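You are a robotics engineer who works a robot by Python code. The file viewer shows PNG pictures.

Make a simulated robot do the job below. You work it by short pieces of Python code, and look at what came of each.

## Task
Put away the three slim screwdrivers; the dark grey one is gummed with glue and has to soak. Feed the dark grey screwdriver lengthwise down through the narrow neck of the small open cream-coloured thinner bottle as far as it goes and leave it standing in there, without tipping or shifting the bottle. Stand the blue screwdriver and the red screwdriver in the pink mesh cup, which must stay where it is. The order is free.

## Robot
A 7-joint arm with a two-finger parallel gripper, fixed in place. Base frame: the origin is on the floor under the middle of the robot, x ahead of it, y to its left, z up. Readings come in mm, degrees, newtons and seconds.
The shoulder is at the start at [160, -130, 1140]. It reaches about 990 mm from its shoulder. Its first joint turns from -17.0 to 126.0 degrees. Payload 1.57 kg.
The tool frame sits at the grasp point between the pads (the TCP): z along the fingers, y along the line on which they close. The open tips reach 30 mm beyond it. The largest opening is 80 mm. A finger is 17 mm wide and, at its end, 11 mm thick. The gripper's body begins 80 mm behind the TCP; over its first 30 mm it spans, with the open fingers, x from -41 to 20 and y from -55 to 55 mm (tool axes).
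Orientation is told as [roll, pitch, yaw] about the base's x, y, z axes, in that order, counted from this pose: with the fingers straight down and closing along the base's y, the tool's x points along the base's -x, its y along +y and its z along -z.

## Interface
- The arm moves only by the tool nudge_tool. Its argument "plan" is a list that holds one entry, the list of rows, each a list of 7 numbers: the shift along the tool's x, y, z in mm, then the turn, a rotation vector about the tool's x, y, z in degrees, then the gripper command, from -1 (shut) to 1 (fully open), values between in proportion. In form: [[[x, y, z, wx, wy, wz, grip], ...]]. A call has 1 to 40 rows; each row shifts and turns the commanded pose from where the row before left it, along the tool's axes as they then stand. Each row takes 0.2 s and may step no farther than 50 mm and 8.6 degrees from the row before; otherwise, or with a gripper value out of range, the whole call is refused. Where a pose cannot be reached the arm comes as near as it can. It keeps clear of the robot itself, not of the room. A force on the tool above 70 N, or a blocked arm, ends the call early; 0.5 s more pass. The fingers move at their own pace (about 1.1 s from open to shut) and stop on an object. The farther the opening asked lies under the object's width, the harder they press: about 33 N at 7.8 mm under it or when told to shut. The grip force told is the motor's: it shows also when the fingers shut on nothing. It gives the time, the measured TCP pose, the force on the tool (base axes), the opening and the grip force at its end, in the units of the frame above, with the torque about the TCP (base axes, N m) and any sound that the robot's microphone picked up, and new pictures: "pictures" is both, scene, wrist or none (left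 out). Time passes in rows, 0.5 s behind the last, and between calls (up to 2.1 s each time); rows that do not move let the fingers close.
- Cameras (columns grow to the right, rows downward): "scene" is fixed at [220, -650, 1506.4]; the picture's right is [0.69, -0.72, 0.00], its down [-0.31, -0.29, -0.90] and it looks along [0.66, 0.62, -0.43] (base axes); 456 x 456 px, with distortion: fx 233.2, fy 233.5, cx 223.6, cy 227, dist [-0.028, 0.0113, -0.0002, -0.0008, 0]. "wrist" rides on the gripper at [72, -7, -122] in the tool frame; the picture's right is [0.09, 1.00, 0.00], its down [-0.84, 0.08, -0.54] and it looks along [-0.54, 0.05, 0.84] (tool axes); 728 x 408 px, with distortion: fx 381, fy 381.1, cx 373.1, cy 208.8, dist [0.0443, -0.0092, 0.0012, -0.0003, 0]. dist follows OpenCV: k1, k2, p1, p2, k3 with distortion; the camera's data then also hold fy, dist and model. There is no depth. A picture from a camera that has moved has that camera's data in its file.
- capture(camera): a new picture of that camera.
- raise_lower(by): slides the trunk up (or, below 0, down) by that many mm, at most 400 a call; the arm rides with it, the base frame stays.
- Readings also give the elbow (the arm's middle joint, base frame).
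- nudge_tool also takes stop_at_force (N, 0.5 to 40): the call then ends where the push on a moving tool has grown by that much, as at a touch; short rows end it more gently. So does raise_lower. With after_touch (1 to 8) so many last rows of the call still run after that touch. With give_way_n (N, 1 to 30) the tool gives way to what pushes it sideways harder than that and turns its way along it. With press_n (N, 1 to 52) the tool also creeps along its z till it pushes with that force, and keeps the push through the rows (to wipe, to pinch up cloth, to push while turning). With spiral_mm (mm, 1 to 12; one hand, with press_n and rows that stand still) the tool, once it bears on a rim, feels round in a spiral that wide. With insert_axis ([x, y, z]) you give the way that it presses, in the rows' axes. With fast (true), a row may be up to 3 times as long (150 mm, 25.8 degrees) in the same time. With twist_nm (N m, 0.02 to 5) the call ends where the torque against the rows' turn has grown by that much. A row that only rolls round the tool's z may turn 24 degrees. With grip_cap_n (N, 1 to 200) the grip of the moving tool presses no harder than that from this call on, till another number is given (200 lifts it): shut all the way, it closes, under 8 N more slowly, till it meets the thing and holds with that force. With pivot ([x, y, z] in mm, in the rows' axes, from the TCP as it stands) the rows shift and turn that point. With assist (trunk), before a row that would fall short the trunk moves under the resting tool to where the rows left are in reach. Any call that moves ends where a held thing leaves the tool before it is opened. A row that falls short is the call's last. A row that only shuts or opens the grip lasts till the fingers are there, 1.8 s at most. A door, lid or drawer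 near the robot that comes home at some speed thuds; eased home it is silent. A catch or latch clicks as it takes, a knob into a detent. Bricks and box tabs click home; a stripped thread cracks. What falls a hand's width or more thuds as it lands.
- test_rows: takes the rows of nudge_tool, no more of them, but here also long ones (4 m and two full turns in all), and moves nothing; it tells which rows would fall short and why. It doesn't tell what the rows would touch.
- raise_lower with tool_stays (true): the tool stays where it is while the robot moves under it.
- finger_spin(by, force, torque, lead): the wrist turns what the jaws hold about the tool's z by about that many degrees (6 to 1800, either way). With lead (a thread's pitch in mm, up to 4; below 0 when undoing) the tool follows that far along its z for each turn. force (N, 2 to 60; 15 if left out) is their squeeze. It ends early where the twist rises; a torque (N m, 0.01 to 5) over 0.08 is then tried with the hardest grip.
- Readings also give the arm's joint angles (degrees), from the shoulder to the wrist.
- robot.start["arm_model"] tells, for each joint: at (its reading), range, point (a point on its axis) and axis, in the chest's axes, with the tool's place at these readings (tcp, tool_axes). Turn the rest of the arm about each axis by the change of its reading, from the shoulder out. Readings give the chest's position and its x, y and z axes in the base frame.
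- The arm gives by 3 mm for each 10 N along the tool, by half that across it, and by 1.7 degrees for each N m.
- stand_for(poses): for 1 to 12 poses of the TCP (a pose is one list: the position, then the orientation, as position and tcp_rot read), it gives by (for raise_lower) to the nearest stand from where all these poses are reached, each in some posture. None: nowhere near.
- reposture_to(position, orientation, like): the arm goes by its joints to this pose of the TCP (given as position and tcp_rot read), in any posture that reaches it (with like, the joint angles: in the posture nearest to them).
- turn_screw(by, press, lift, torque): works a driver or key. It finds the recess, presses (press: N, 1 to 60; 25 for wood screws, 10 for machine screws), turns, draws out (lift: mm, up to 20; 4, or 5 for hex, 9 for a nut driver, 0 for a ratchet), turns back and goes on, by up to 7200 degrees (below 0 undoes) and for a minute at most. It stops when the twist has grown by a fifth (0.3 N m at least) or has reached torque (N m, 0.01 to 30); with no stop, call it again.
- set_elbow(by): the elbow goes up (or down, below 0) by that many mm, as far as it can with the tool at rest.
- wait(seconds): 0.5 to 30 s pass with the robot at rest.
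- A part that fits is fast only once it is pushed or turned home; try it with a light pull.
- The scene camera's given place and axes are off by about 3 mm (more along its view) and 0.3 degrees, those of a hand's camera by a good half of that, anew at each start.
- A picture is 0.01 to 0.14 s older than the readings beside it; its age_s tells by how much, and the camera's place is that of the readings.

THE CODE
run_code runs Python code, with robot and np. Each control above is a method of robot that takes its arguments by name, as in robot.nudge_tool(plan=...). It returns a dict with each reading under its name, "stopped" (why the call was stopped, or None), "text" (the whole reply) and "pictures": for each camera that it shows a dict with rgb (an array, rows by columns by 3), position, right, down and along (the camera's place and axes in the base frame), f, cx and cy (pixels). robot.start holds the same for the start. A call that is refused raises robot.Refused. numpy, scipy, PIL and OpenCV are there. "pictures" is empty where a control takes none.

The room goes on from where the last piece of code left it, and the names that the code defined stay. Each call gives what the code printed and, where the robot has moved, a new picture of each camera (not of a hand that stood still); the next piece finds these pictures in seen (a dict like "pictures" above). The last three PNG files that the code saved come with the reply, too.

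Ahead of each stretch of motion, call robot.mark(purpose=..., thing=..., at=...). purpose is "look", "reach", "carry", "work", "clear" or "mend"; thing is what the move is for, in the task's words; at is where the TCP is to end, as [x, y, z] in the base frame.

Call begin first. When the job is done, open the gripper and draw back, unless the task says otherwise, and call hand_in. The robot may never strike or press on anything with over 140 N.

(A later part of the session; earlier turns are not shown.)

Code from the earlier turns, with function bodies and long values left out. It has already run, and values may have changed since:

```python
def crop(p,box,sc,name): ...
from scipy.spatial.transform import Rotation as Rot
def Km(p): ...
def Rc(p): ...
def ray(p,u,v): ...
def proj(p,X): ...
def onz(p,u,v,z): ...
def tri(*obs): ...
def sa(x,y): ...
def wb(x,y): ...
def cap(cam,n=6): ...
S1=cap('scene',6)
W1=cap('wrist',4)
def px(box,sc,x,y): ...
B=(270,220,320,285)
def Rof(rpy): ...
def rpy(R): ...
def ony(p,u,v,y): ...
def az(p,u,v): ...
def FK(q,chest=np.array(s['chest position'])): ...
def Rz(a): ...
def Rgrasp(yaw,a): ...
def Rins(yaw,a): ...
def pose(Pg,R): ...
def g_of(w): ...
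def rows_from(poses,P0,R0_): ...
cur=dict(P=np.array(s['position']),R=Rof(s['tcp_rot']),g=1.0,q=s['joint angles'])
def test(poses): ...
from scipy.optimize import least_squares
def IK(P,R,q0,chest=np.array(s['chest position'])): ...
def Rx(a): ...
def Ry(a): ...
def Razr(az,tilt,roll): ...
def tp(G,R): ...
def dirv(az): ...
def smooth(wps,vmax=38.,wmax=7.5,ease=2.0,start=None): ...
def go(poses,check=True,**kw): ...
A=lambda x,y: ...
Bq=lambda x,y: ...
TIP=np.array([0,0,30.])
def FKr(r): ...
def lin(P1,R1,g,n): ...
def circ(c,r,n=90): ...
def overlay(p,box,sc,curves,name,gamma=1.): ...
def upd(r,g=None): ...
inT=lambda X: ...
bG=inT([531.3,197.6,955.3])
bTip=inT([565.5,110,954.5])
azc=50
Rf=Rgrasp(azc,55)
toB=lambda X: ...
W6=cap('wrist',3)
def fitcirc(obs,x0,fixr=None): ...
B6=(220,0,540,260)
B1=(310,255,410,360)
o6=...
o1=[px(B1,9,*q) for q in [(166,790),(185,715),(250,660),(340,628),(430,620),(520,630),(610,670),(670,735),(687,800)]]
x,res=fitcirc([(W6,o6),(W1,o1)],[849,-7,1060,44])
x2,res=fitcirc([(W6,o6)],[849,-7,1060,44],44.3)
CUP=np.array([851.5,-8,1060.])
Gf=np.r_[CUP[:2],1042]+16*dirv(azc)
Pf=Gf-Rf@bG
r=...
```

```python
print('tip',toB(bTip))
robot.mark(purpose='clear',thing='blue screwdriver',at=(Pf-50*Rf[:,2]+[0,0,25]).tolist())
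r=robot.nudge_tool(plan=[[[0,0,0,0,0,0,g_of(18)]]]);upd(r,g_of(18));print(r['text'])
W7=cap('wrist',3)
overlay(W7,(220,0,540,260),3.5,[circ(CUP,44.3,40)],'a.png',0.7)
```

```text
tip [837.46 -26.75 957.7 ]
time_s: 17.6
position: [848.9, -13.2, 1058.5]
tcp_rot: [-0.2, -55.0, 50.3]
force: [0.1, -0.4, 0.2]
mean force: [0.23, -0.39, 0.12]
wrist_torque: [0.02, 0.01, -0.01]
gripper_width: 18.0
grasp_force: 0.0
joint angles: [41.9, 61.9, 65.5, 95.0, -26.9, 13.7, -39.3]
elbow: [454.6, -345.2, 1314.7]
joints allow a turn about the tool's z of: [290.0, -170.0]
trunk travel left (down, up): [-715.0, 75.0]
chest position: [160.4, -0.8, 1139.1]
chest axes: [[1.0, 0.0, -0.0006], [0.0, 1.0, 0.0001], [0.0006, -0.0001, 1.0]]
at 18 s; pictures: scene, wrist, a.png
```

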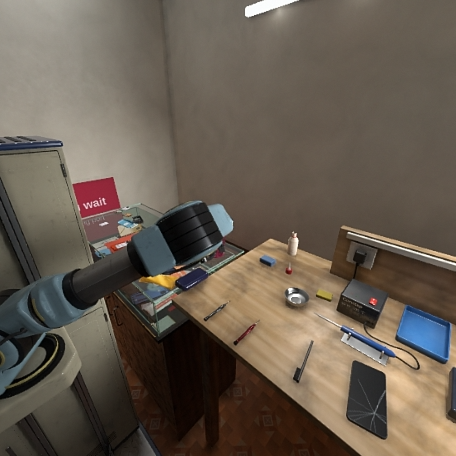

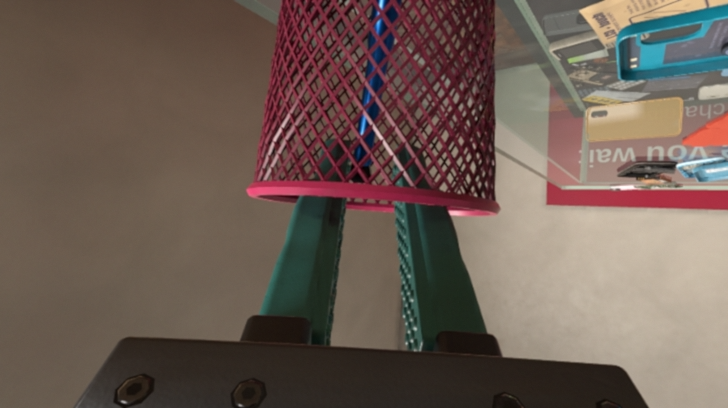

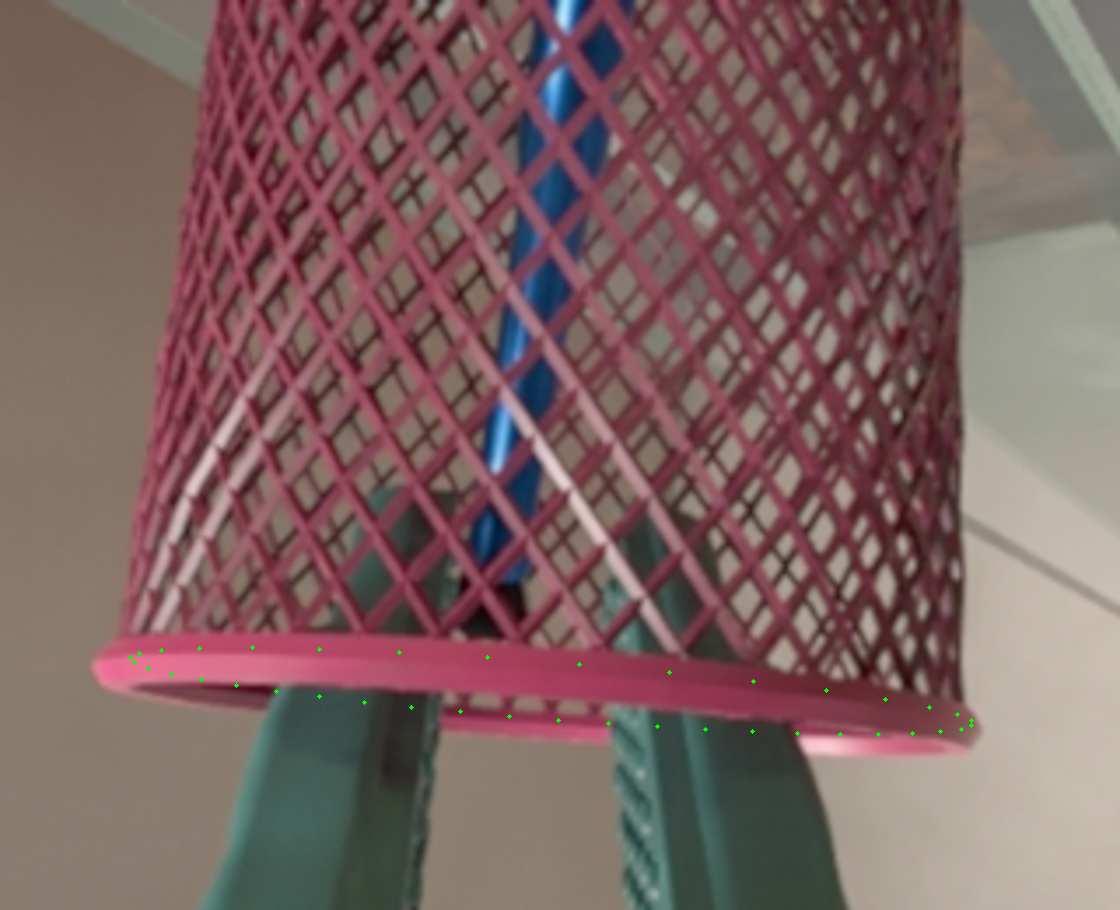

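```python
Bc=(60,90,230,200)
for n,q in dict(rb=(168,128),rt=(356,672),gb=(857,192),gn=(938,620)).items(): print(n,onz(W1,*px(Bc,7,*q),955))
rb=onz(W1,*px(Bc,7,168,128),955);rt=onz(W1,*px(Bc,7,356,672),955)
yaw=np.degrees(np.arctan2(*(rt-rb)[1::-1]));print(yaw)
Rr=Rgrasp(yaw,20);Gr=rb+21*dirv(yaw)
p0=cur['P'];R_=cur['R']
path=smooth([(p0-28*R_[:,2]+[0,0,16],R_,g_of(18)),(p0-75*R_[:,2]+[0,0,30],Rgrasp(46,53),g_of(20)),(tp(Gr+[25,40,95],Rr),Rgrasp(yaw+5,24),g_of(30)),(tp(Gr+[0,0,50],Rr),Rr,g_of(30))])
path1=path[:3]
robot.mark(purpose='clear',thing='blue screwdriver',at=path[3][0].tolist())
print(test(path)['text']);print([p[0] for p in path[:5]])
r=go(path[:4])
robot.mark(purpose='reach',thing='red screwdriver',at=tp(Gr,Rr).tolist())
r=go(smooth([(tp(Gr+[25,40,95],Rr),Rgrasp(yaw+5,24),g_of(30)),(tp(Gr+[0,0,50],Rr),Rr,g_of(30))],ease=1.5))
```

```text
rb [ 554.96 -380.28  955.  ]
rt [ 668.63 -378.84  955.  ]
gb [ 554.89 -260.02  955.  ]
gn [ 645.41 -260.09  955.  ]
0.722408481259161
every row is in reach
[array([ 844.92,  -17.54, 1066.59]), array([ 835.95,  -28.27, 1085.98]), array([ 821.61,  -45.33, 1116.7 ]), array([ 801.02,  -70.24, 1131.26]), array([ 776.95,  -99.58, 1130.04])]
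4 rows; aim [ 801.02  -70.24 1131.26] [  0.15 -52.28  44.52]
time_s: 19.0
position: [800.8, -68.3, 1130.0]
tcp_rot: [0.0, -52.4, 44.7]
force: [0.6, 0.3, -1.1]
wrist_torque: [0.01, 0.0, 0.01]
gripper_width: 21.2
grasp_force: 0.1
joint angles: [53.1, 49.7, 70.2, 103.5, -22.4, 16.2, -34.4]
elbow: [380.7, -359.3, 1391.6]
joints allow a turn about the tool's z of: [280.0, -170.0]
trunk travel left (down, up): [-715.0, 75.0]
chest position: [160.4, -0.8, 1139.1]
chest axes: [[1.0, 0.0, -0.0006], [0.0, 1.0, 0.0001], [0.0006, -0.0001, 1.0]] | stopped None
13 rows; aim [ 565.69 -380.14 1033.19] [ -0.   -20.     0.72]
time_s: 22.2
position: [565.6, -382.1, 1034.3]
tcp_rot: [0.0, -20.1, 0.9]
force: [0.1, -0.7, 0.3]
wrist_torque: [0.01, 0.0, -0.03]
gripper_width: 30.2
grasp_force: 0.0
joint angles: [77.3, 26.1, 48.0, 124.1, -20.0, 22.2, -18.5]
elbow: [232.6, -318.0, 1488.9]
joints allow a turn about the tool's z of: [260.0, -200.0]
trunk travel left (down, up): [-715.0, 75.0]
chest position: [160.1, -0.9, 1139.1]
chest axes: [[1.0, 0.0, -0.0004], [0.0, 1.0, 0.0002], [0.0004, -0.0002, 1.0]] | stopped None
at 22 s; pictures: scene, wrist
```

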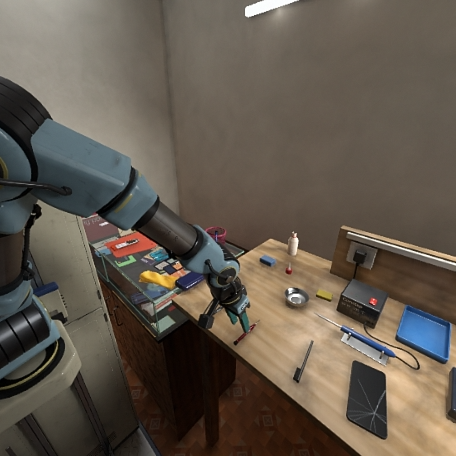

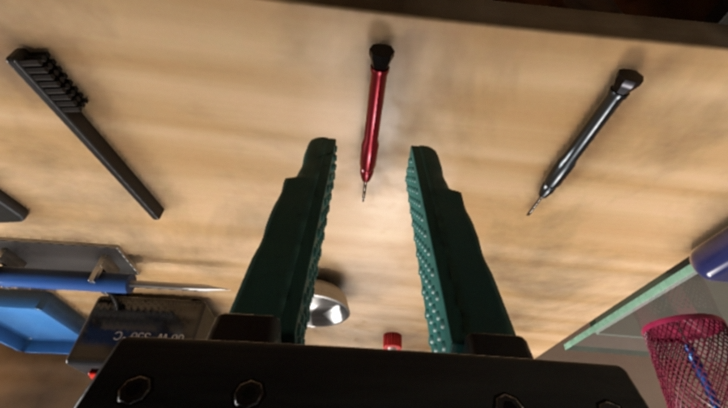

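```python
W8=cap('wrist',4)
B8=(320,30,440,220);B9=(510,55,660,230)
overlay(W8,B8,6,[],'a.png',.7);overlay(W8,B9,6,[],'b.png',.7);overlay(W8,(620,295,728,408),8,[circ([851.5,-8,950],35,40)],'c.png',.7)
```

```text
at 22 s; pictures: a.png, b.png, c.png
```

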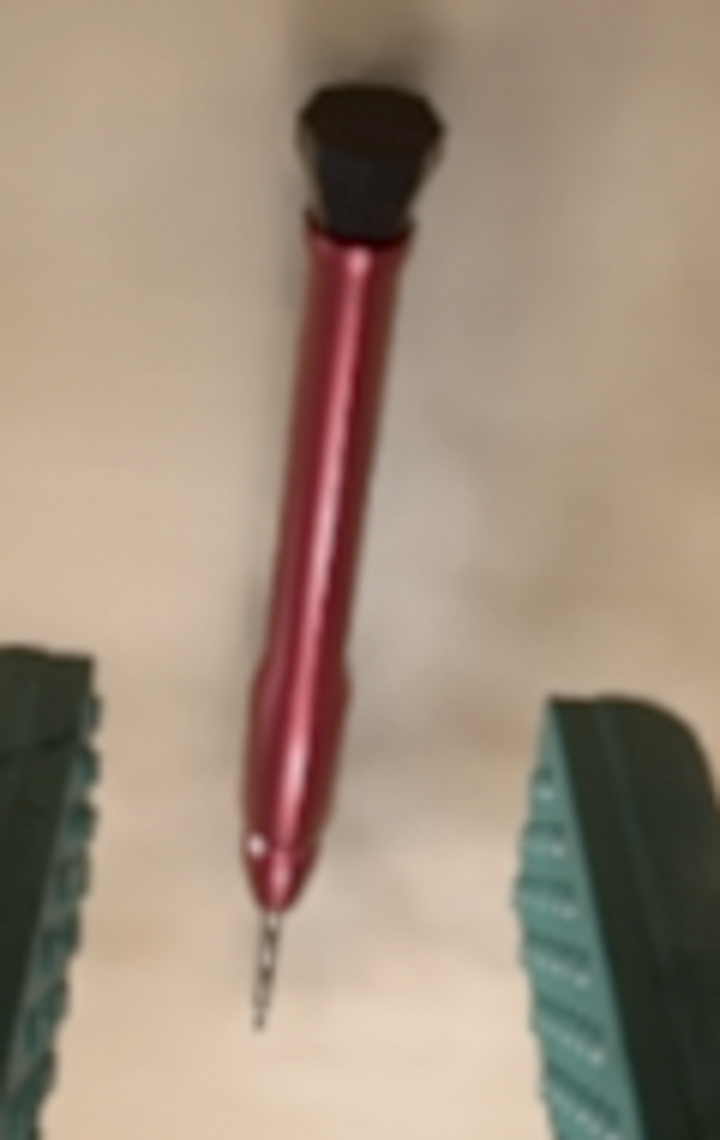

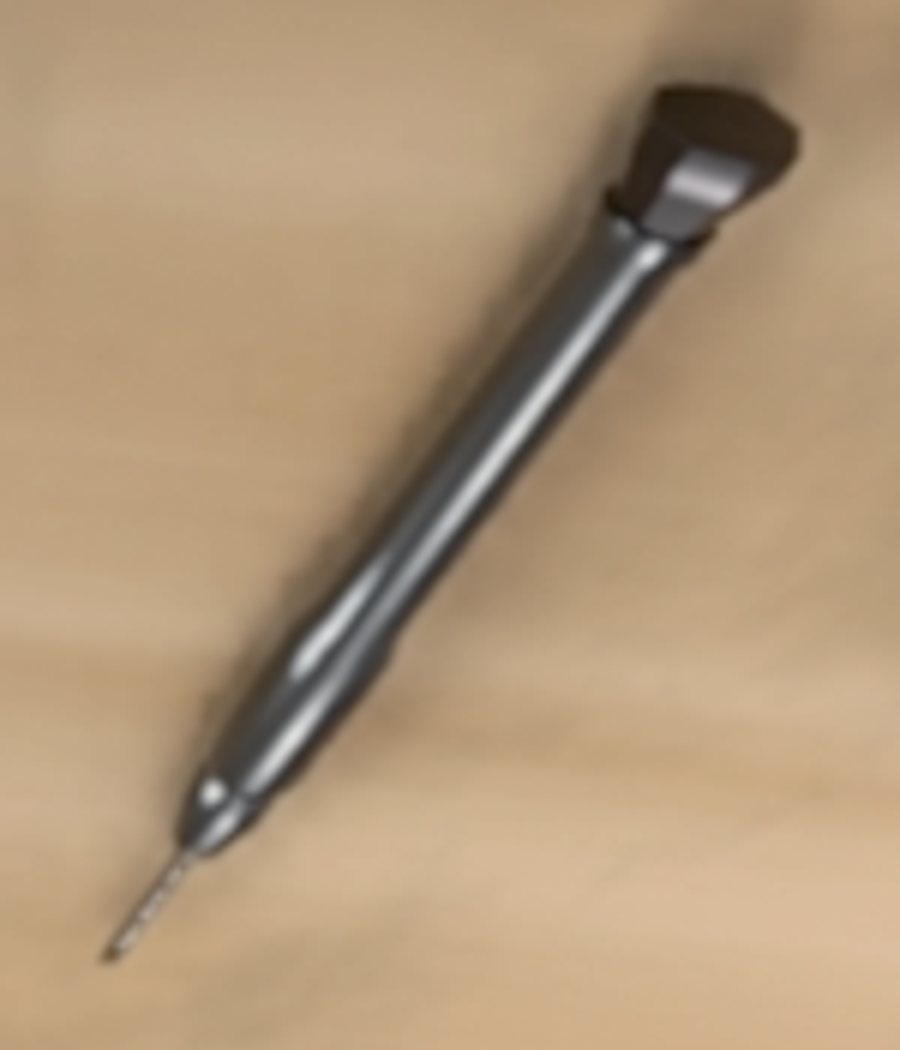

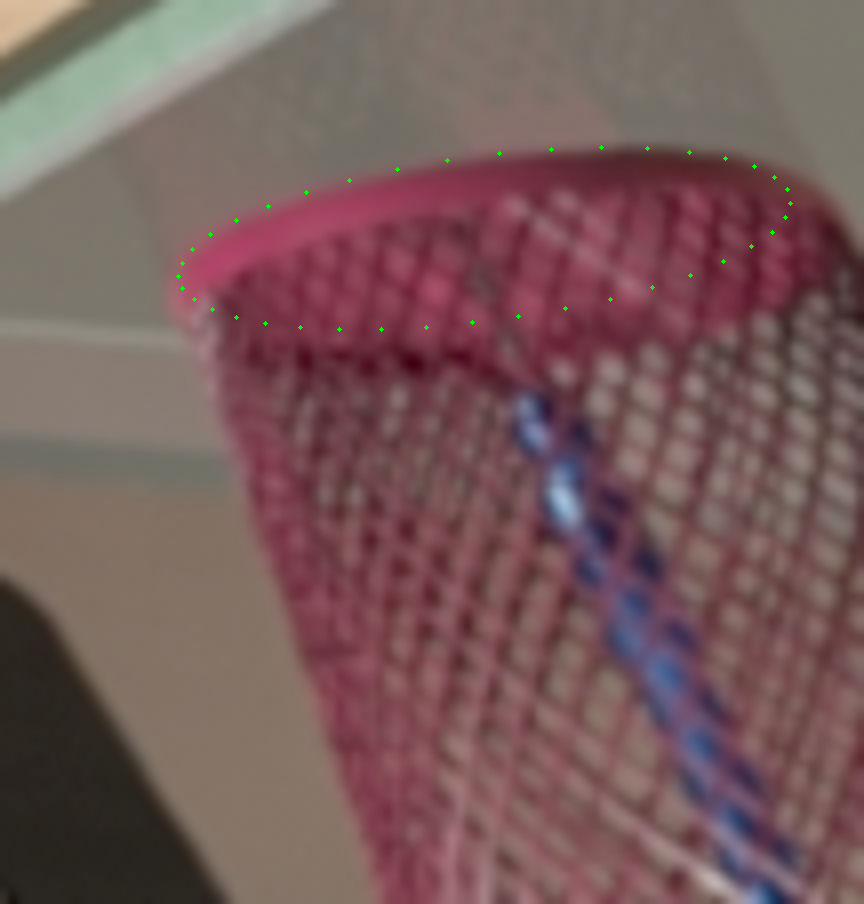

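```python
R8=lambda x,y:(W8,*px(B8,6,x,y));G8=lambda x,y:(W8,*px(B9,6,x,y));C1=lambda x,y:(W1,*px(Bc,7,x,y))
for n,a,b in [('red butt',R8(372,122),C1(170,128)),('red collar',R8(360,220),C1(187,172)),('red nose',R8(273,903),C1(320,570)),('red tip',R8(259,1031),C1(356,672)),('grey butt',G8(724,122),C1(857,192)),('grey collar',G8(660,212),C1(868,237)),('grey nose',G8(197,843),C1(938,620))]:
    print(n,*tri(a,b),onz(*a,955.3))
print('grey tip',onz(*G8(105,963),954.5))
print(cur['P'],W8['position']-cur['R']@np.array([72,-7,-122]))
```

```text
red butt [ 555.53 -380.86  953.81] [0.14 0.14] [ 554.82 -380.96  955.3 ]
red collar [ 564.04 -380.77  953.54] [0.32 0.32] [ 563.3  -380.93  955.3 ]
red nose [ 646.36 -380.48  954.92] [1.17 1.17] [ 647.52 -380.96  955.3 ]
red tip [ 669.98 -380.19  954.56] [1.08 1.08] [ 670.59 -380.69  955.3 ]
grey butt [ 554.84 -260.06  954.83] [0.11 0.11] [ 554.45 -260.44  955.3 ]
grey collar [ 563.52 -259.69  954.63] [0.19 0.19] [ 562.88 -260.25  955.3 ]
grey nose [ 645.82 -260.27  955.3 ] [0.53 0.53] [ 646.56 -260.21  955.3 ]
grey tip [ 670.79 -260.14  954.5 ]
[ 565.46 -381.81 1034.08] [ 566.26 -380.87 1033.91]
at 22 s; pictures: none, as the robot has not moved
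```

```python
Rr=Rgrasp(0.2,20);COR=np.array([8.5,0,30.])
Pr=np.array([569,-381.0,950.4])-Rr@COR
robot.mark(purpose='reach',thing='red screwdriver',at=Pr.tolist())
r=go(smooth([(Pr+[0,0,5],Rr,g_of(24))],vmax=22,ease=1))
r=go(lin(Pr,Rr,g_of(24),4),stop_at_force=3)
print('corner',toB(COR))
W9=cap('wrist',3);B10=(320,90,440,280);overlay(W9,B10,6,[],'a.png',.7)
```

```text
4 rows; aim [ 566.73 -381.01  986.5 ] [  0.  -20.    0.2]
time_s: 23.3
position: [566.0, -381.7, 985.5]
tcp_rot: [0.2, -19.9, -0.2]
force: [-0.4, 0.5, 0.5]
wrist_torque: [-0.02, 0.0, 0.0]
gripper_width: 24.2
grasp_force: 0.1
joint angles: [69.2, 29.9, 38.5, 125.8, -24.6, 14.9, -14.1]
elbow: [262.8, -336.6, 1472.2]
joints allow a turn about the tool's z of: [270.0, -200.0]
trunk travel left (down, up): [-715.0, 75.0]
chest position: [160.2, -1.0, 1139.1]
chest axes: [[1.0, 0.0, -0.0004], [0.0, 1.0, 0.0003], [0.0004, -0.0003, 1.0]] | stopped None
4 rows; aim [ 566.73 -381.01  981.5 ] [  0.  -20.    0.2]
time_s: 24.6
position: [568.4, -379.9, 982.1]
tcp_rot: [0.1, -19.9, 0.3]
force: [0.3, 0.1, -0.8]
wrist_torque: [0.02, 0.0, 0.02]
gripper_width: 24.2
grasp_force: 0.1
joint angles: [68.8, 30.4, 38.1, 125.8, -25.1, 14.5, -14.2]
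elbow: [265.4, -333.6, 1473.9]
joints allow a turn about the tool's z of: [270.0, -200.0]
trunk travel left (down, up): [-715.0, 75.0]
chest position: [160.2, -1.0, 1139.1]
chest axes: [[1.0, 0.0, -0.0004], [0.0, 1.0, 0.0002], [0.0004, -0.0002, 1.0]] | stopped None
corner [ 569.64 -380.31  951.11]
at 25 s; pictures: scene, wrist, a.png
```

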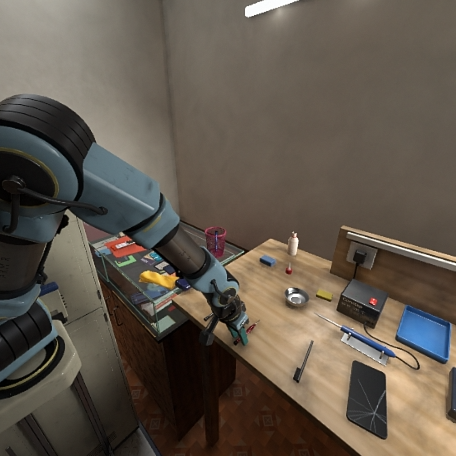

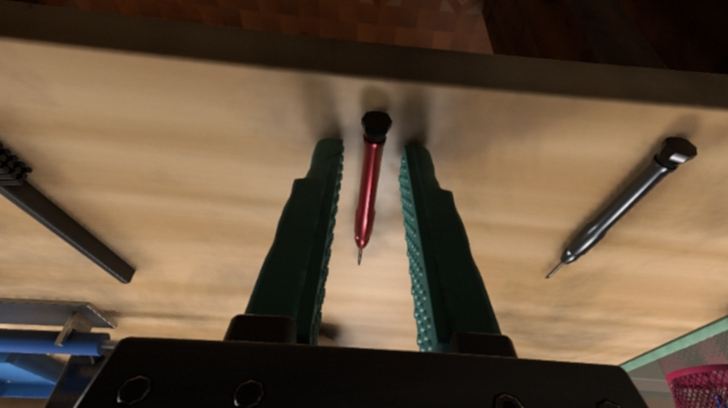

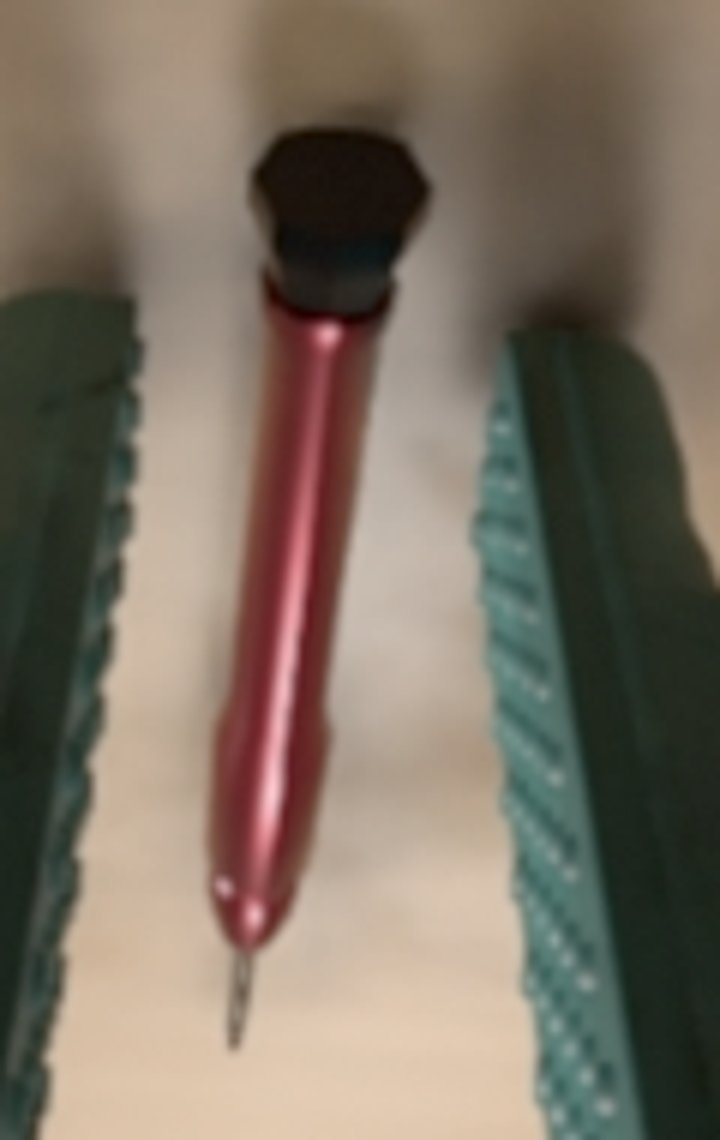

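```python
d=cur['R'].T@np.array([0,0,-0.6])
r=robot.nudge_tool(plan=[[[*d.tolist(),0,0,0,g_of(24)],[0,0,0,0,0,0,-1]]]);upd(r,-1);print(r['text'])
W10=cap('wrist',3);overlay(W10,B10,6,[],'a.png',.7)
rButt=inT([555.2,-380.9,955.5]);rTip=inT([670.2,-380.5,954.6]);rG=inT([576,-380.9,955.3]);print(rButt,rG,rTip)
```

```text
time_s: 25.7
position: [566.8, -378.7, 981.4]
tcp_rot: [-0.2, -19.9, 0.6]
force: [1.3, 0.4, -0.4]
wrist_torque: [0.0, 0.01, -0.02]
gripper_width: 9.1
grasp_force: 21.9
joint angles: [68.2, 30.2, 37.6, 125.9, -25.2, 14.1, -14.0]
elbow: [268.7, -334.3, 1471.8]
joints allow a turn about the tool's z of: [270.0, -200.0]
trunk travel left (down, up): [-715.0, 75.0]
chest position: [160.2, -0.9, 1139.1]
chest axes: [[1.0, 0.0, -0.0005], [0.0, 1.0, 0.0002], [0.0005, -0.0002, 1.0]]
[20.25 -1.27 20.73] [ 0.78 -1.45 28.03] [-87.51  -1.88  60.88]
at 26 s; pictures: scene, wrist, a.png
```

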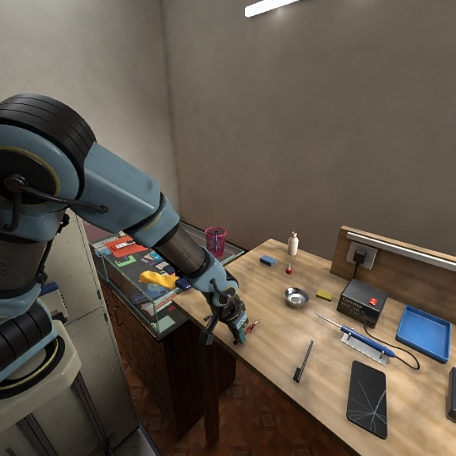

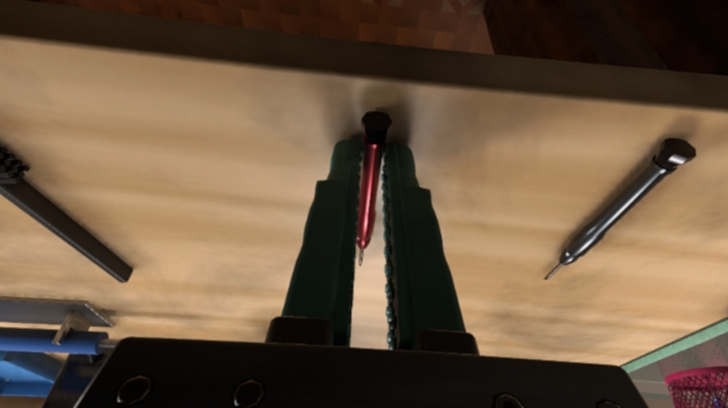

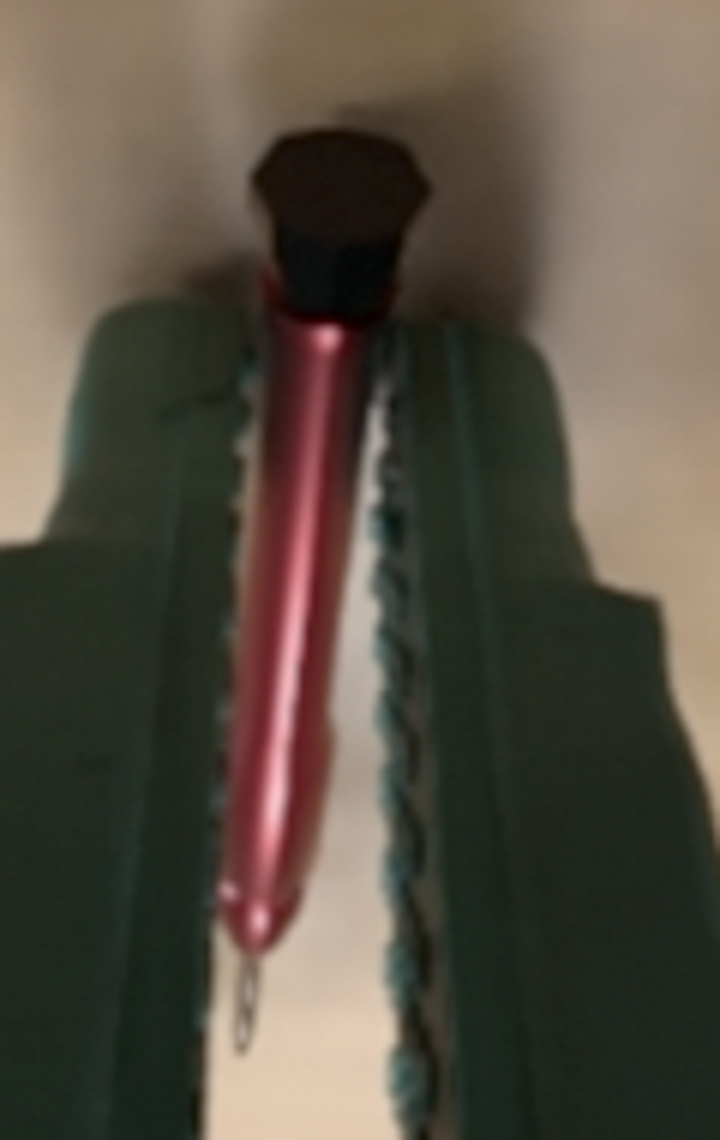

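```python
for v in (rButt,rG,rTip): v[1]=0
def carry_path(gT,a0,az0,Gend,azr,tilt1,sg,lift=55,arc=30):
    G0=toB(gT)+[4,0,lift];w=[(G0-cur['R']@gT,cur['R'],-1)]
    R1=Razr(azr,tilt1,180);rv=Rot.from_matrix(cur['R'].T@R1).as_rotvec()
    if rv[2]*sg<0: rv=rv*(1-2*np.pi/np.linalg.norm(rv))
    w[0]=(G0-(cur['R']@Rot.from_rotvec(rv*0.02).as_matrix())@gT,cur['R']@Rot.from_rotvec(rv*0.02).as_matrix(),-1)
    for t in np.linspace(0,1,9)[1:]:
        R=cur['R']@Rot.from_rotvec(rv*(0.02+.98*t)).as_matrix()
        g=G0*(1-t)+t*Gend;g[2]=G0[2]+(Gend[2]-G0[2])*np.sin(np.pi/2*t)+arc*np.sin(np.pi*t)
        w.append((g-R@gT,R,-1))
    return w
for sg,azr in ((-1,-45),(-1,-35),(-1,-25),(-1,-15),(1,-25)):
    Gf=np.r_[CUP[:2],1052]+21*dirv(azr)
    w=carry_path(rG,20,0,Gf+[0,0,130]-8*dirv(azr),azr,63,sg);path=smooth(w)
    print(sg,azr,len(path),test(path+[(Gf-w[-1][1]@rG,w[-1][1],-1)])['text'])
```

```text
-1 -45 23 every row is in reach
-1 -35 24 every row is in reach
-1 -25 25 every row is in reach
-1 -15 26 every row is in reach
1 -25 30 every row is in reach
at 26 s; pictures: scene, wrist
```

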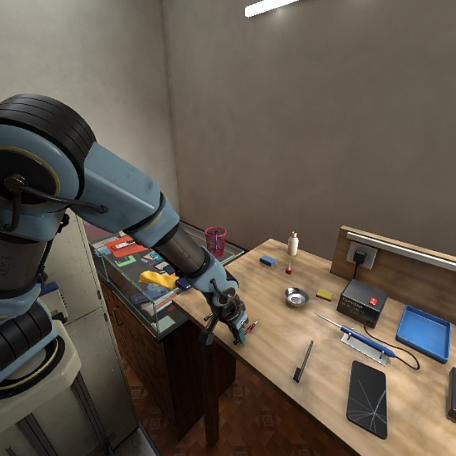

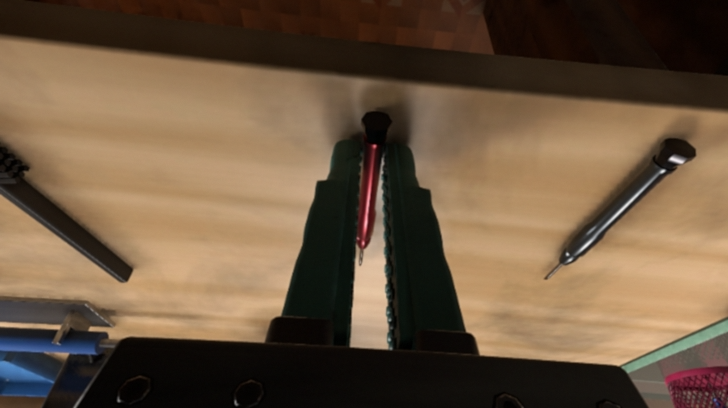

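```python
azr=-38
Gf=np.r_[CUP[:2],1051]+21*dirv(azr);Rf=Razr(azr,62,180);Pf=Gf-Rf@rG
w=carry_path(rG,20,0,Gf+[0,0,128]-8*dirv(azr),azr,70,-1,arc=25);path=smooth(w)
for p_,R_,g_ in path[::2]: print(p_+R_@rTip, p_+R_@np.array([72,-7,-122]),p_-225*R_[:,2])
print('final tip',Pf+Rf@rTip-CUP,Pf+Rf@rButt-CUP)
robot.mark(purpose='carry',thing='red screwdriver',at=Pf.tolist())
r=go(path)
S11=cap('scene',3);W11=cap('wrist',4)
overlay(S11,(170,170,270,270),9,[toB([rTip,rButt])],'a.png',.8);overlay(W11,B10,6,[],'b.png',.7)
```

```text
[ 670.3  -378.4   964.21] [ 458.09 -387.13 1081.8 ] [ 490.59 -379.01 1203.13]
[ 678.59 -368.11 1019.54] [ 469.97 -382.94 1142.82] [ 504.35 -364.34 1262.46]
[ 703.84 -314.35 1038.91] [ 507.   -341.82 1178.32] [ 542.72 -296.31 1290.1 ]
[ 725.5  -265.81 1060.22] [ 543.23 -300.61 1216.75] [ 575.07 -230.24 1316.13]
[ 744.55 -220.65 1077.29] [ 578.67 -256.97 1250.8 ] [ 601.67 -165.41 1334.04]
[ 761.54 -179.42 1089.71] [ 612.8  -211.37 1278.9 ] [ 622.57 -103.71 1343.36]
[ 777.17 -142.54 1097.53] [ 645.16 -164.52 1300.09] [ 638.18  -46.9  1344.35]
[ 792.21 -110.09 1101.25] [ 675.43 -117.15 1313.97] [ 649.29    3.61 1337.96]
[ 807.61  -81.72 1101.07] [ 703.57  -69.9  1320.09] [ 657.15   46.98 1325.07]
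[ 824.19  -56.97 1096.73] [ 729.53  -23.54 1317.77] [ 663.05   82.71 1306.27]
[ 842.67  -35.09 1092.04] [ 753.43   21.25 1310.67] [ 668.44  110.82 1286.3 ]
[ 859.46  -18.88 1085.85] [ 771.42   55.97 1299.35] [ 673.31  128.22 1267.77]
final tip [   6.74   -5.27 -102.38] [ 18.68 -14.59  11.62]
24 rows; aim [ 840.78    0.37 1187.86] [ -0.  70. 142.]
time_s: 31.7
position: [841.9, -0.5, 1186.4]
tcp_rot: [0.3, 70.2, 142.1]
force: [0.4, 0.4, 0.4]
wrist_torque: [0.0, 0.02, -0.01]
gripper_width: 9.1
grasp_force: 21.2
joint angles: [-2.3, 40.8, 36.9, 90.8, -102.6, 76.2, -60.4]
elbow: [446.6, -97.1, 1424.8]
joints allow a turn about the tool's z of: [260.0, -110.0]
trunk travel left (down, up): [-715.0, 75.0]
chest position: [160.4, -0.3, 1139.5]
chest axes: [[1.0, 0.0, -0.0006], [0.0, 1.0, -0.0004], [0.0006, 0.0004, 1.0]] | stopped None
at 32 s; pictures: scene, wrist, a.png, b.png
```

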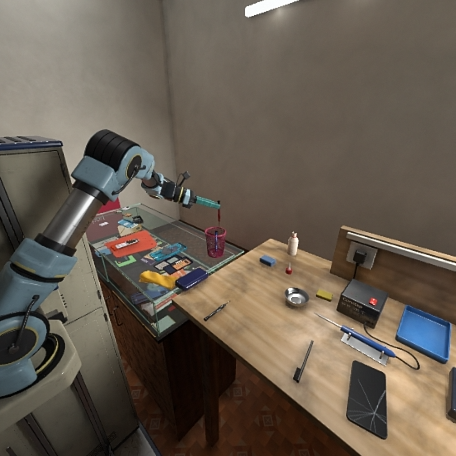

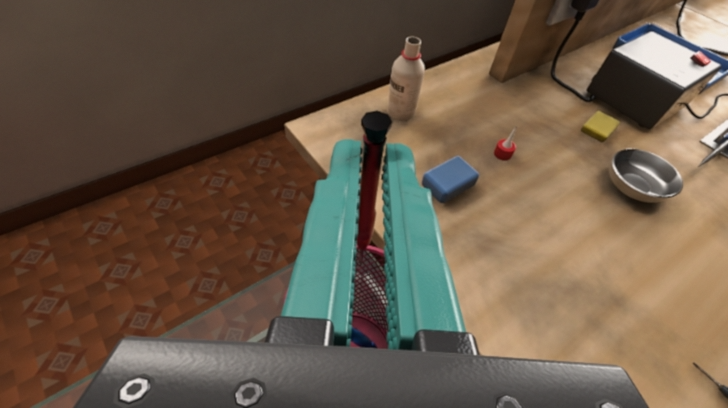

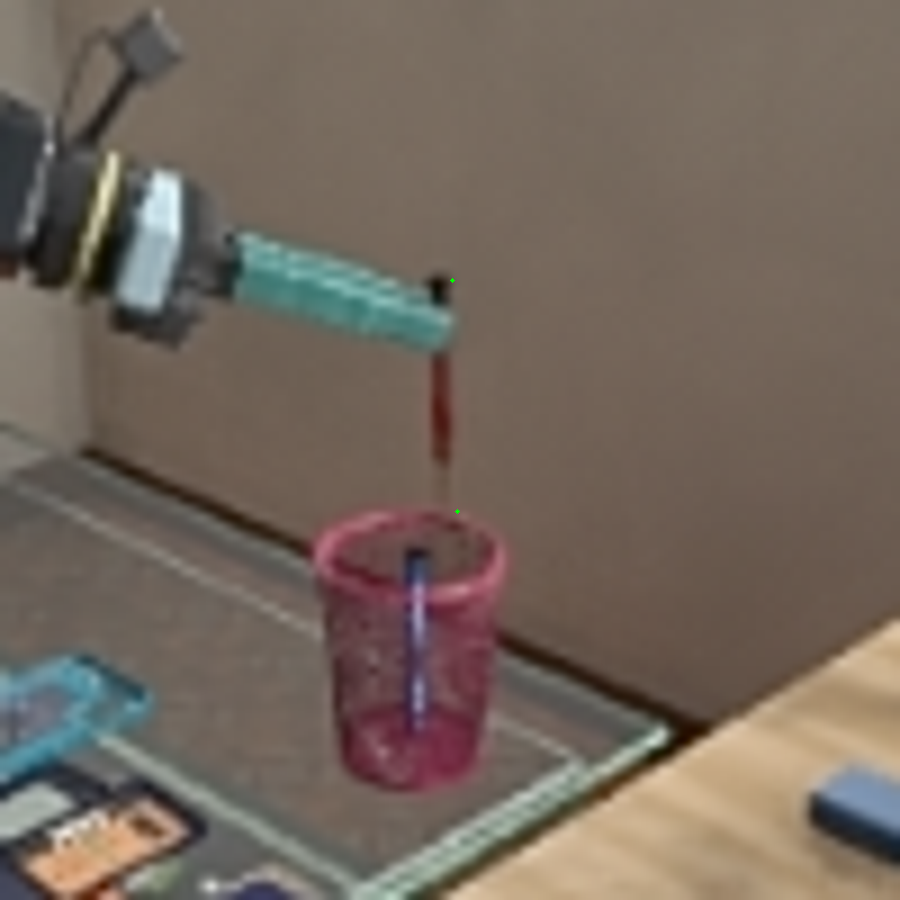

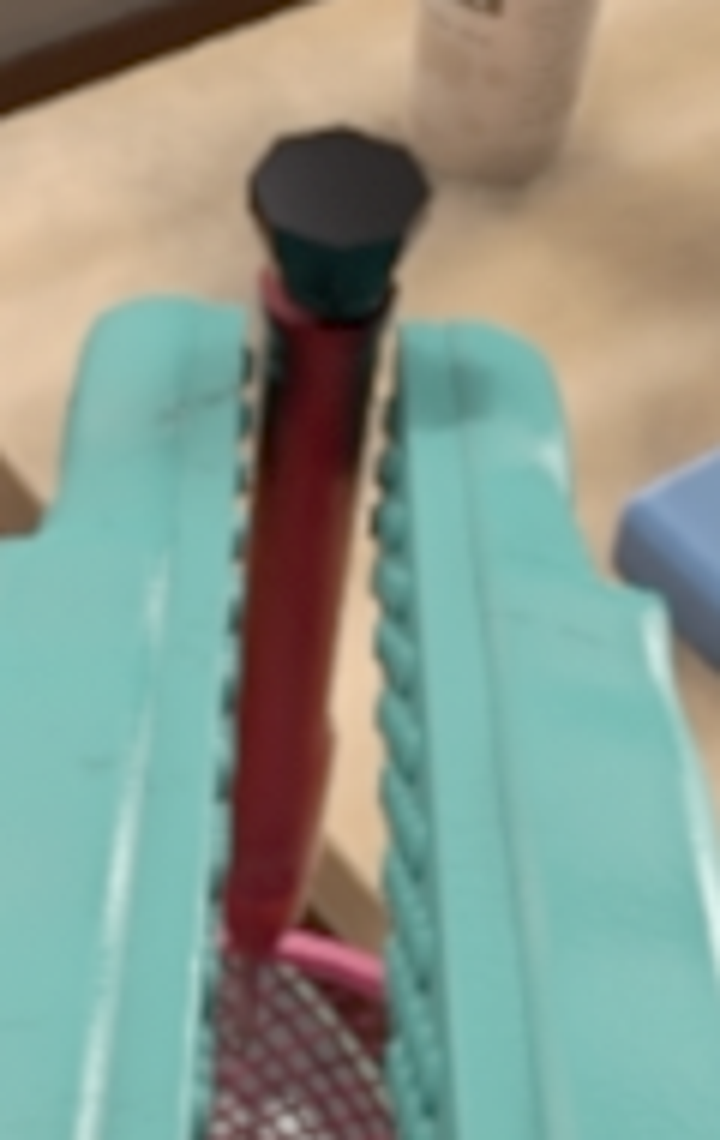

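```python
Gf=np.r_[CUP[:2],1050]+23*dirv(azr);Rf=Razr(azr,64,180);Pf=Gf-Rf@rG
robot.mark(purpose='carry',thing='red screwdriver',at=Pf.tolist())
r=go(smooth([(Pf+[0,0,10],Rf,-1)],vmax=24,ease=1))
r=go(lin(Pf,Rf,-1,4),stop_at_force=3)
print('tip',toB(rTip))
S12=cap('scene',3);W12=cap('wrist',3)
overlay(S12,(170,190,270,270),9,[toB([rTip,rButt])],'a.png',.8);overlay(W12,B10,5,[],'b.png',.7)
B11=(375,25,440,130);overlay(W11,B11,11,[],'c.png',.9)
```

```text
6 rows; aim [ 849.51   -6.44 1071.59] [  0.  64. 142.]
time_s: 33.4
position: [850.3, -5.3, 1071.9]
tcp_rot: [-0.3, 63.9, 141.8]
force: [-0.3, -0.9, -0.2]
wrist_torque: [0.0, -0.03, 0.0]
gripper_width: 9.1
grasp_force: 21.6
joint angles: [-1.3, 49.9, 36.2, 91.9, -105.6, 73.2, -53.4]
elbow: [485.9, -98.7, 1377.9]
joints allow a turn about the tool's z of: [260.0, -120.0]
trunk travel left (down, up): [-715.0, 75.0]
chest position: [160.4, -0.3, 1138.8]
chest axes: [[1.0, 0.0, -0.0006], [0.0, 1.0, -0.0004], [0.0006, 0.0004, 1.0]] | stopped None
4 rows; aim [ 849.51   -6.44 1061.59] [  0.  64. 142.]
time_s: 34.5
position: [850.9, -6.6, 1062.6]
tcp_rot: [-0.2, 63.9, 141.8]
force: [-0.5, 0.0, -0.7]
wrist_torque: [0.03, -0.04, -0.01]
gripper_width: 9.1
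grasp_force: 21.6
joint angles: [-1.7, 50.7, 35.7, 92.0, -106.2, 73.2, -52.4]
elbow: [492.5, -98.5, 1371.9]
joints allow a turn about the tool's z of: [260.0, -120.0]
trunk travel left (down, up): [-715.0, 75.0]
chest position: [160.5, -0.3, 1138.8]
chest axes: [[1.0, 0.0, -0.0007], [0.0, 1.0, -0.0004], [0.0007, 0.0004, 1.0]] | stopped None
tip [862.82 -16.6  957.  ]
at 34 s; pictures: scene, wrist, a.png, b.png, c.png
```

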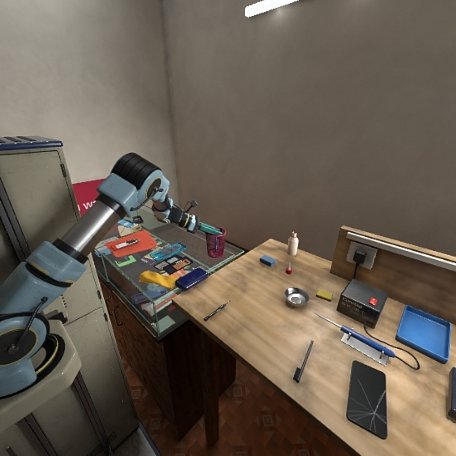

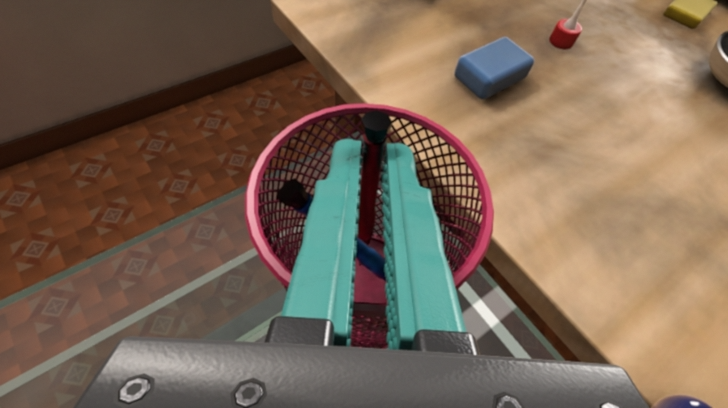

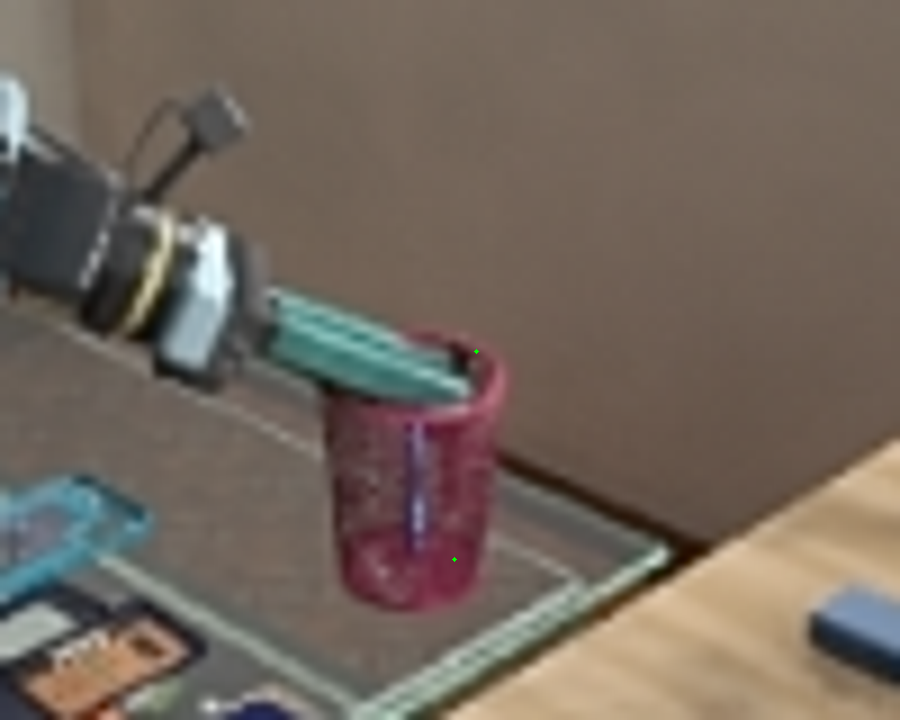

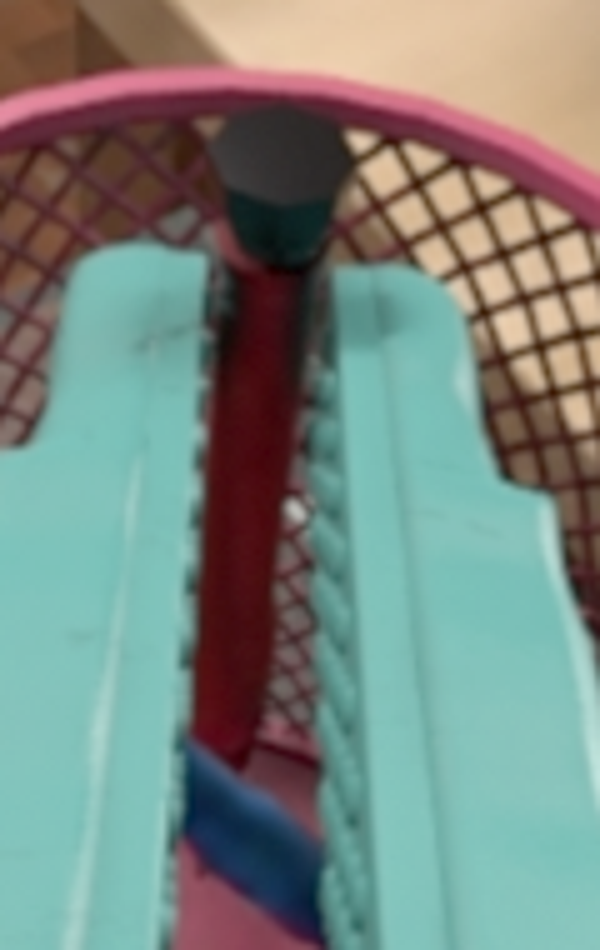

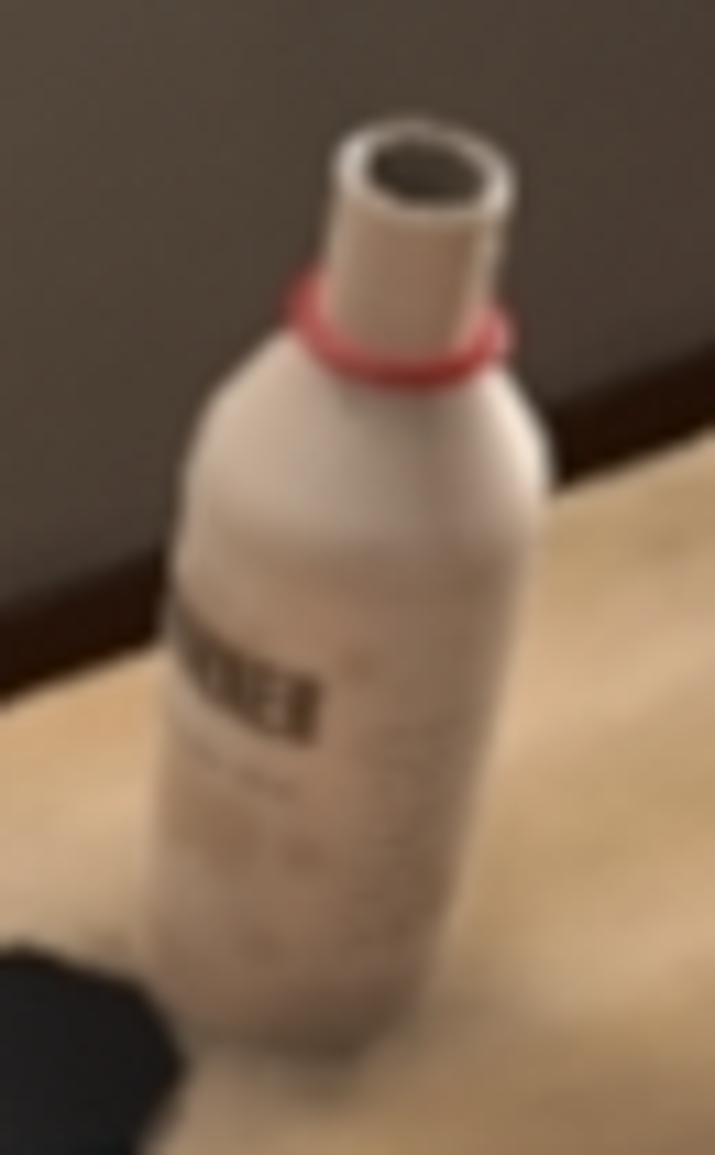

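```python
p0=cur['P'].copy();R_=cur['R'].copy()
Pout=p0-60*R_[:,2]+[0,0,28]
robot.mark(purpose='clear',thing='red screwdriver',at=Pout.tolist())
r=robot.nudge_tool(plan=[[[0,0,0,0,0,0,g_of(18)]]]);upd(r,g_of(18));print(r['text'])
X,res=tri((W11,*px(B11,11,424,173)),(S1,px(B,14,345,182)[0]+1.3,px(B,14,345,182)[1]));print(X,res)
print('base front',onz(W11,*px(B11,11,275,1058),950))
for z in (1050,1053):
    f=lambda x,y:onz(W11,*px(B11,11,x,y),z)
    print(f(424,173),'outer',np.linalg.norm(f(332,163)-f(516,185)),'inner',np.linalg.norm(f(360,165)-f(490,181)))
print('body',np.linalg.norm(onz(W11,*px(B11,11,182,500),1015)-onz(W11,*px(B11,11,543,540),1015)))
```

```text
time_s: 35.0
position: [849.9, -6.5, 1060.9]
tcp_rot: [1.0, 63.8, 142.9]
force: [-0.3, 0.2, 0.1]
mean force: [0.22, 0.2, -0.02]
wrist_torque: [0.01, 0.03, 0.0]
gripper_width: 18.1
grasp_force: 0.0
joint angles: [-1.8, 50.8, 35.6, 91.8, -105.9, 73.3, -53.0]
elbow: [490.7, -97.0, 1367.6]
joints allow a turn about the tool's z of: [260.0, -120.0]
trunk travel left (down, up): [-715.0, 75.0]
chest position: [160.4, -0.3, 1138.8]
chest axes: [[1.0, 0.0, -0.0006], [0.0, 1.0, -0.0004], [0.0006, 0.0004, 1.0]]
[1086.7  -255.9  1055.62] [1.16 1.16]
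base front [1073.04 -243.54  950.  ]
[1095.89 -264.8  1050.  ] outer 20.79771277468462 inner 14.69955437171518
[1091.98 -260.83 1053.  ] outer 20.544288167357028 inner 14.520437137291397
body 42.60128553190317
at 35 s; pictures: scene, wrist
```

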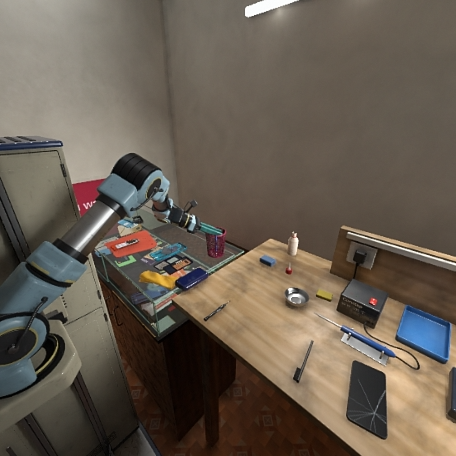

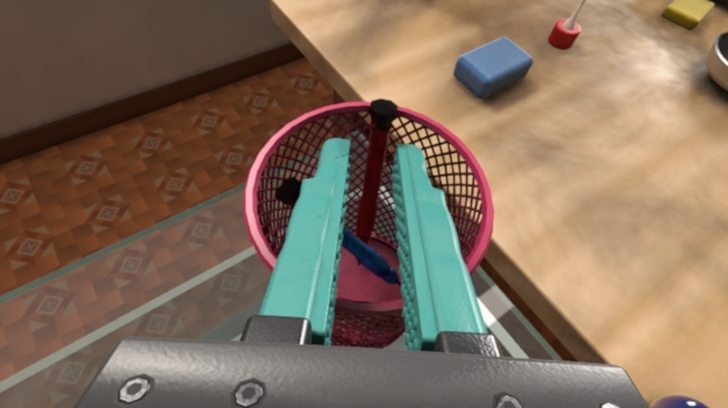

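```python
Rq=Rgrasp(0,20);Pq=np.array([568.2,-260.2,950.3])-Rq@COR
robot.mark(purpose='clear',thing='red screwdriver',at=Pout.tolist())
r=go(smooth([(Pout,R_,g_of(18))],vmax=30,ease=1))
robot.mark(purpose='reach',thing='dark grey screwdriver',at=Pq.tolist())
rv=Rot.from_matrix(cur['R'].T@Rq).as_rotvec();print(np.degrees(rv))
Pa=Pq+[8,8,100];w=[]
for t in np.linspace(0,1,7)[1:]:
    p=cur['P']*(1-t)+t*Pa+[0,0,45*np.sin(np.pi*t)]
    w.append((p,cur['R']@Rot.from_rotvec(rv*.97*t).as_matrix(),g_of(18+12*t)))
w.append((Pq+[0,0,45],Rq,g_of(30)))
path=smooth(w)
print(min(np.linalg.norm((p_+R__@TIP)-CUP) for p_,R__,_ in path),min((p_+R__@TIP)[2] for p_,R__,_ in path[:10]))
r=go(path)
W13=cap('wrist',4);overlay(W13,B8,6,[np.array([[554.7,-260.2,955.5],[670,-260.1,954.6]])],'a.png',.7)
```

```text
4 rows; aim [ 807.49   26.33 1116.77] [ -0.22  63.89 141.81]
time_s: 36.4
position: [806.9, 26.9, 1117.8]
tcp_rot: [-1.3, 64.0, 140.9]
force: [0.5, 0.1, -0.4]
wrist_torque: [-0.01, -0.04, 0.0]
gripper_width: 18.1
grasp_force: 0.1
joint angles: [-3.8, 43.4, 38.2, 96.3, -100.2, 76.3, -53.4]
elbow: [454.8, -87.0, 1411.9]
joints allow a turn about the tool's z of: [230.0, -120.0]
trunk travel left (down, up): [-715.0, 75.0]
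chest position: [160.4, 0.6, 1139.4]
chest axes: [[1.0, 0.0, -0.0006], [0.0, 1.0, -0.0004], [0.0006, 0.0004, 1.0]] | stopped None
[-55.67 -33.44 137.1 ]
55.11198920415158 1106.126842948266
24 rows; aim [ 565.93 -260.2  1026.4 ] [  0. -20.  -0.]
time_s: 42.2
position: [568.3, -259.9, 1026.8]
tcp_rot: [-0.4, -19.9, 0.4]
force: [0.1, -0.5, 0.6]
wrist_torque: [0.02, -0.02, -0.02]
gripper_width: 30.1
grasp_force: 0.1
joint angles: [58.4, 17.6, 41.7, 134.6, -21.7, 14.0, 0.1]
elbow: [261.7, -245.0, 1513.9]
joints allow a turn about the tool's z of: [240.0, -220.0]
trunk travel left (down, up): [-715.0, 75.0]
chest position: [160.8, -0.7, 1140.4]
chest axes: [[1.0, 0.0, -0.0004], [0.0, 1.0, 0.0], [0.0004, 0.0, 1.0]] | stopped None
at 42 s; pictures: scene, wrist, a.png
```

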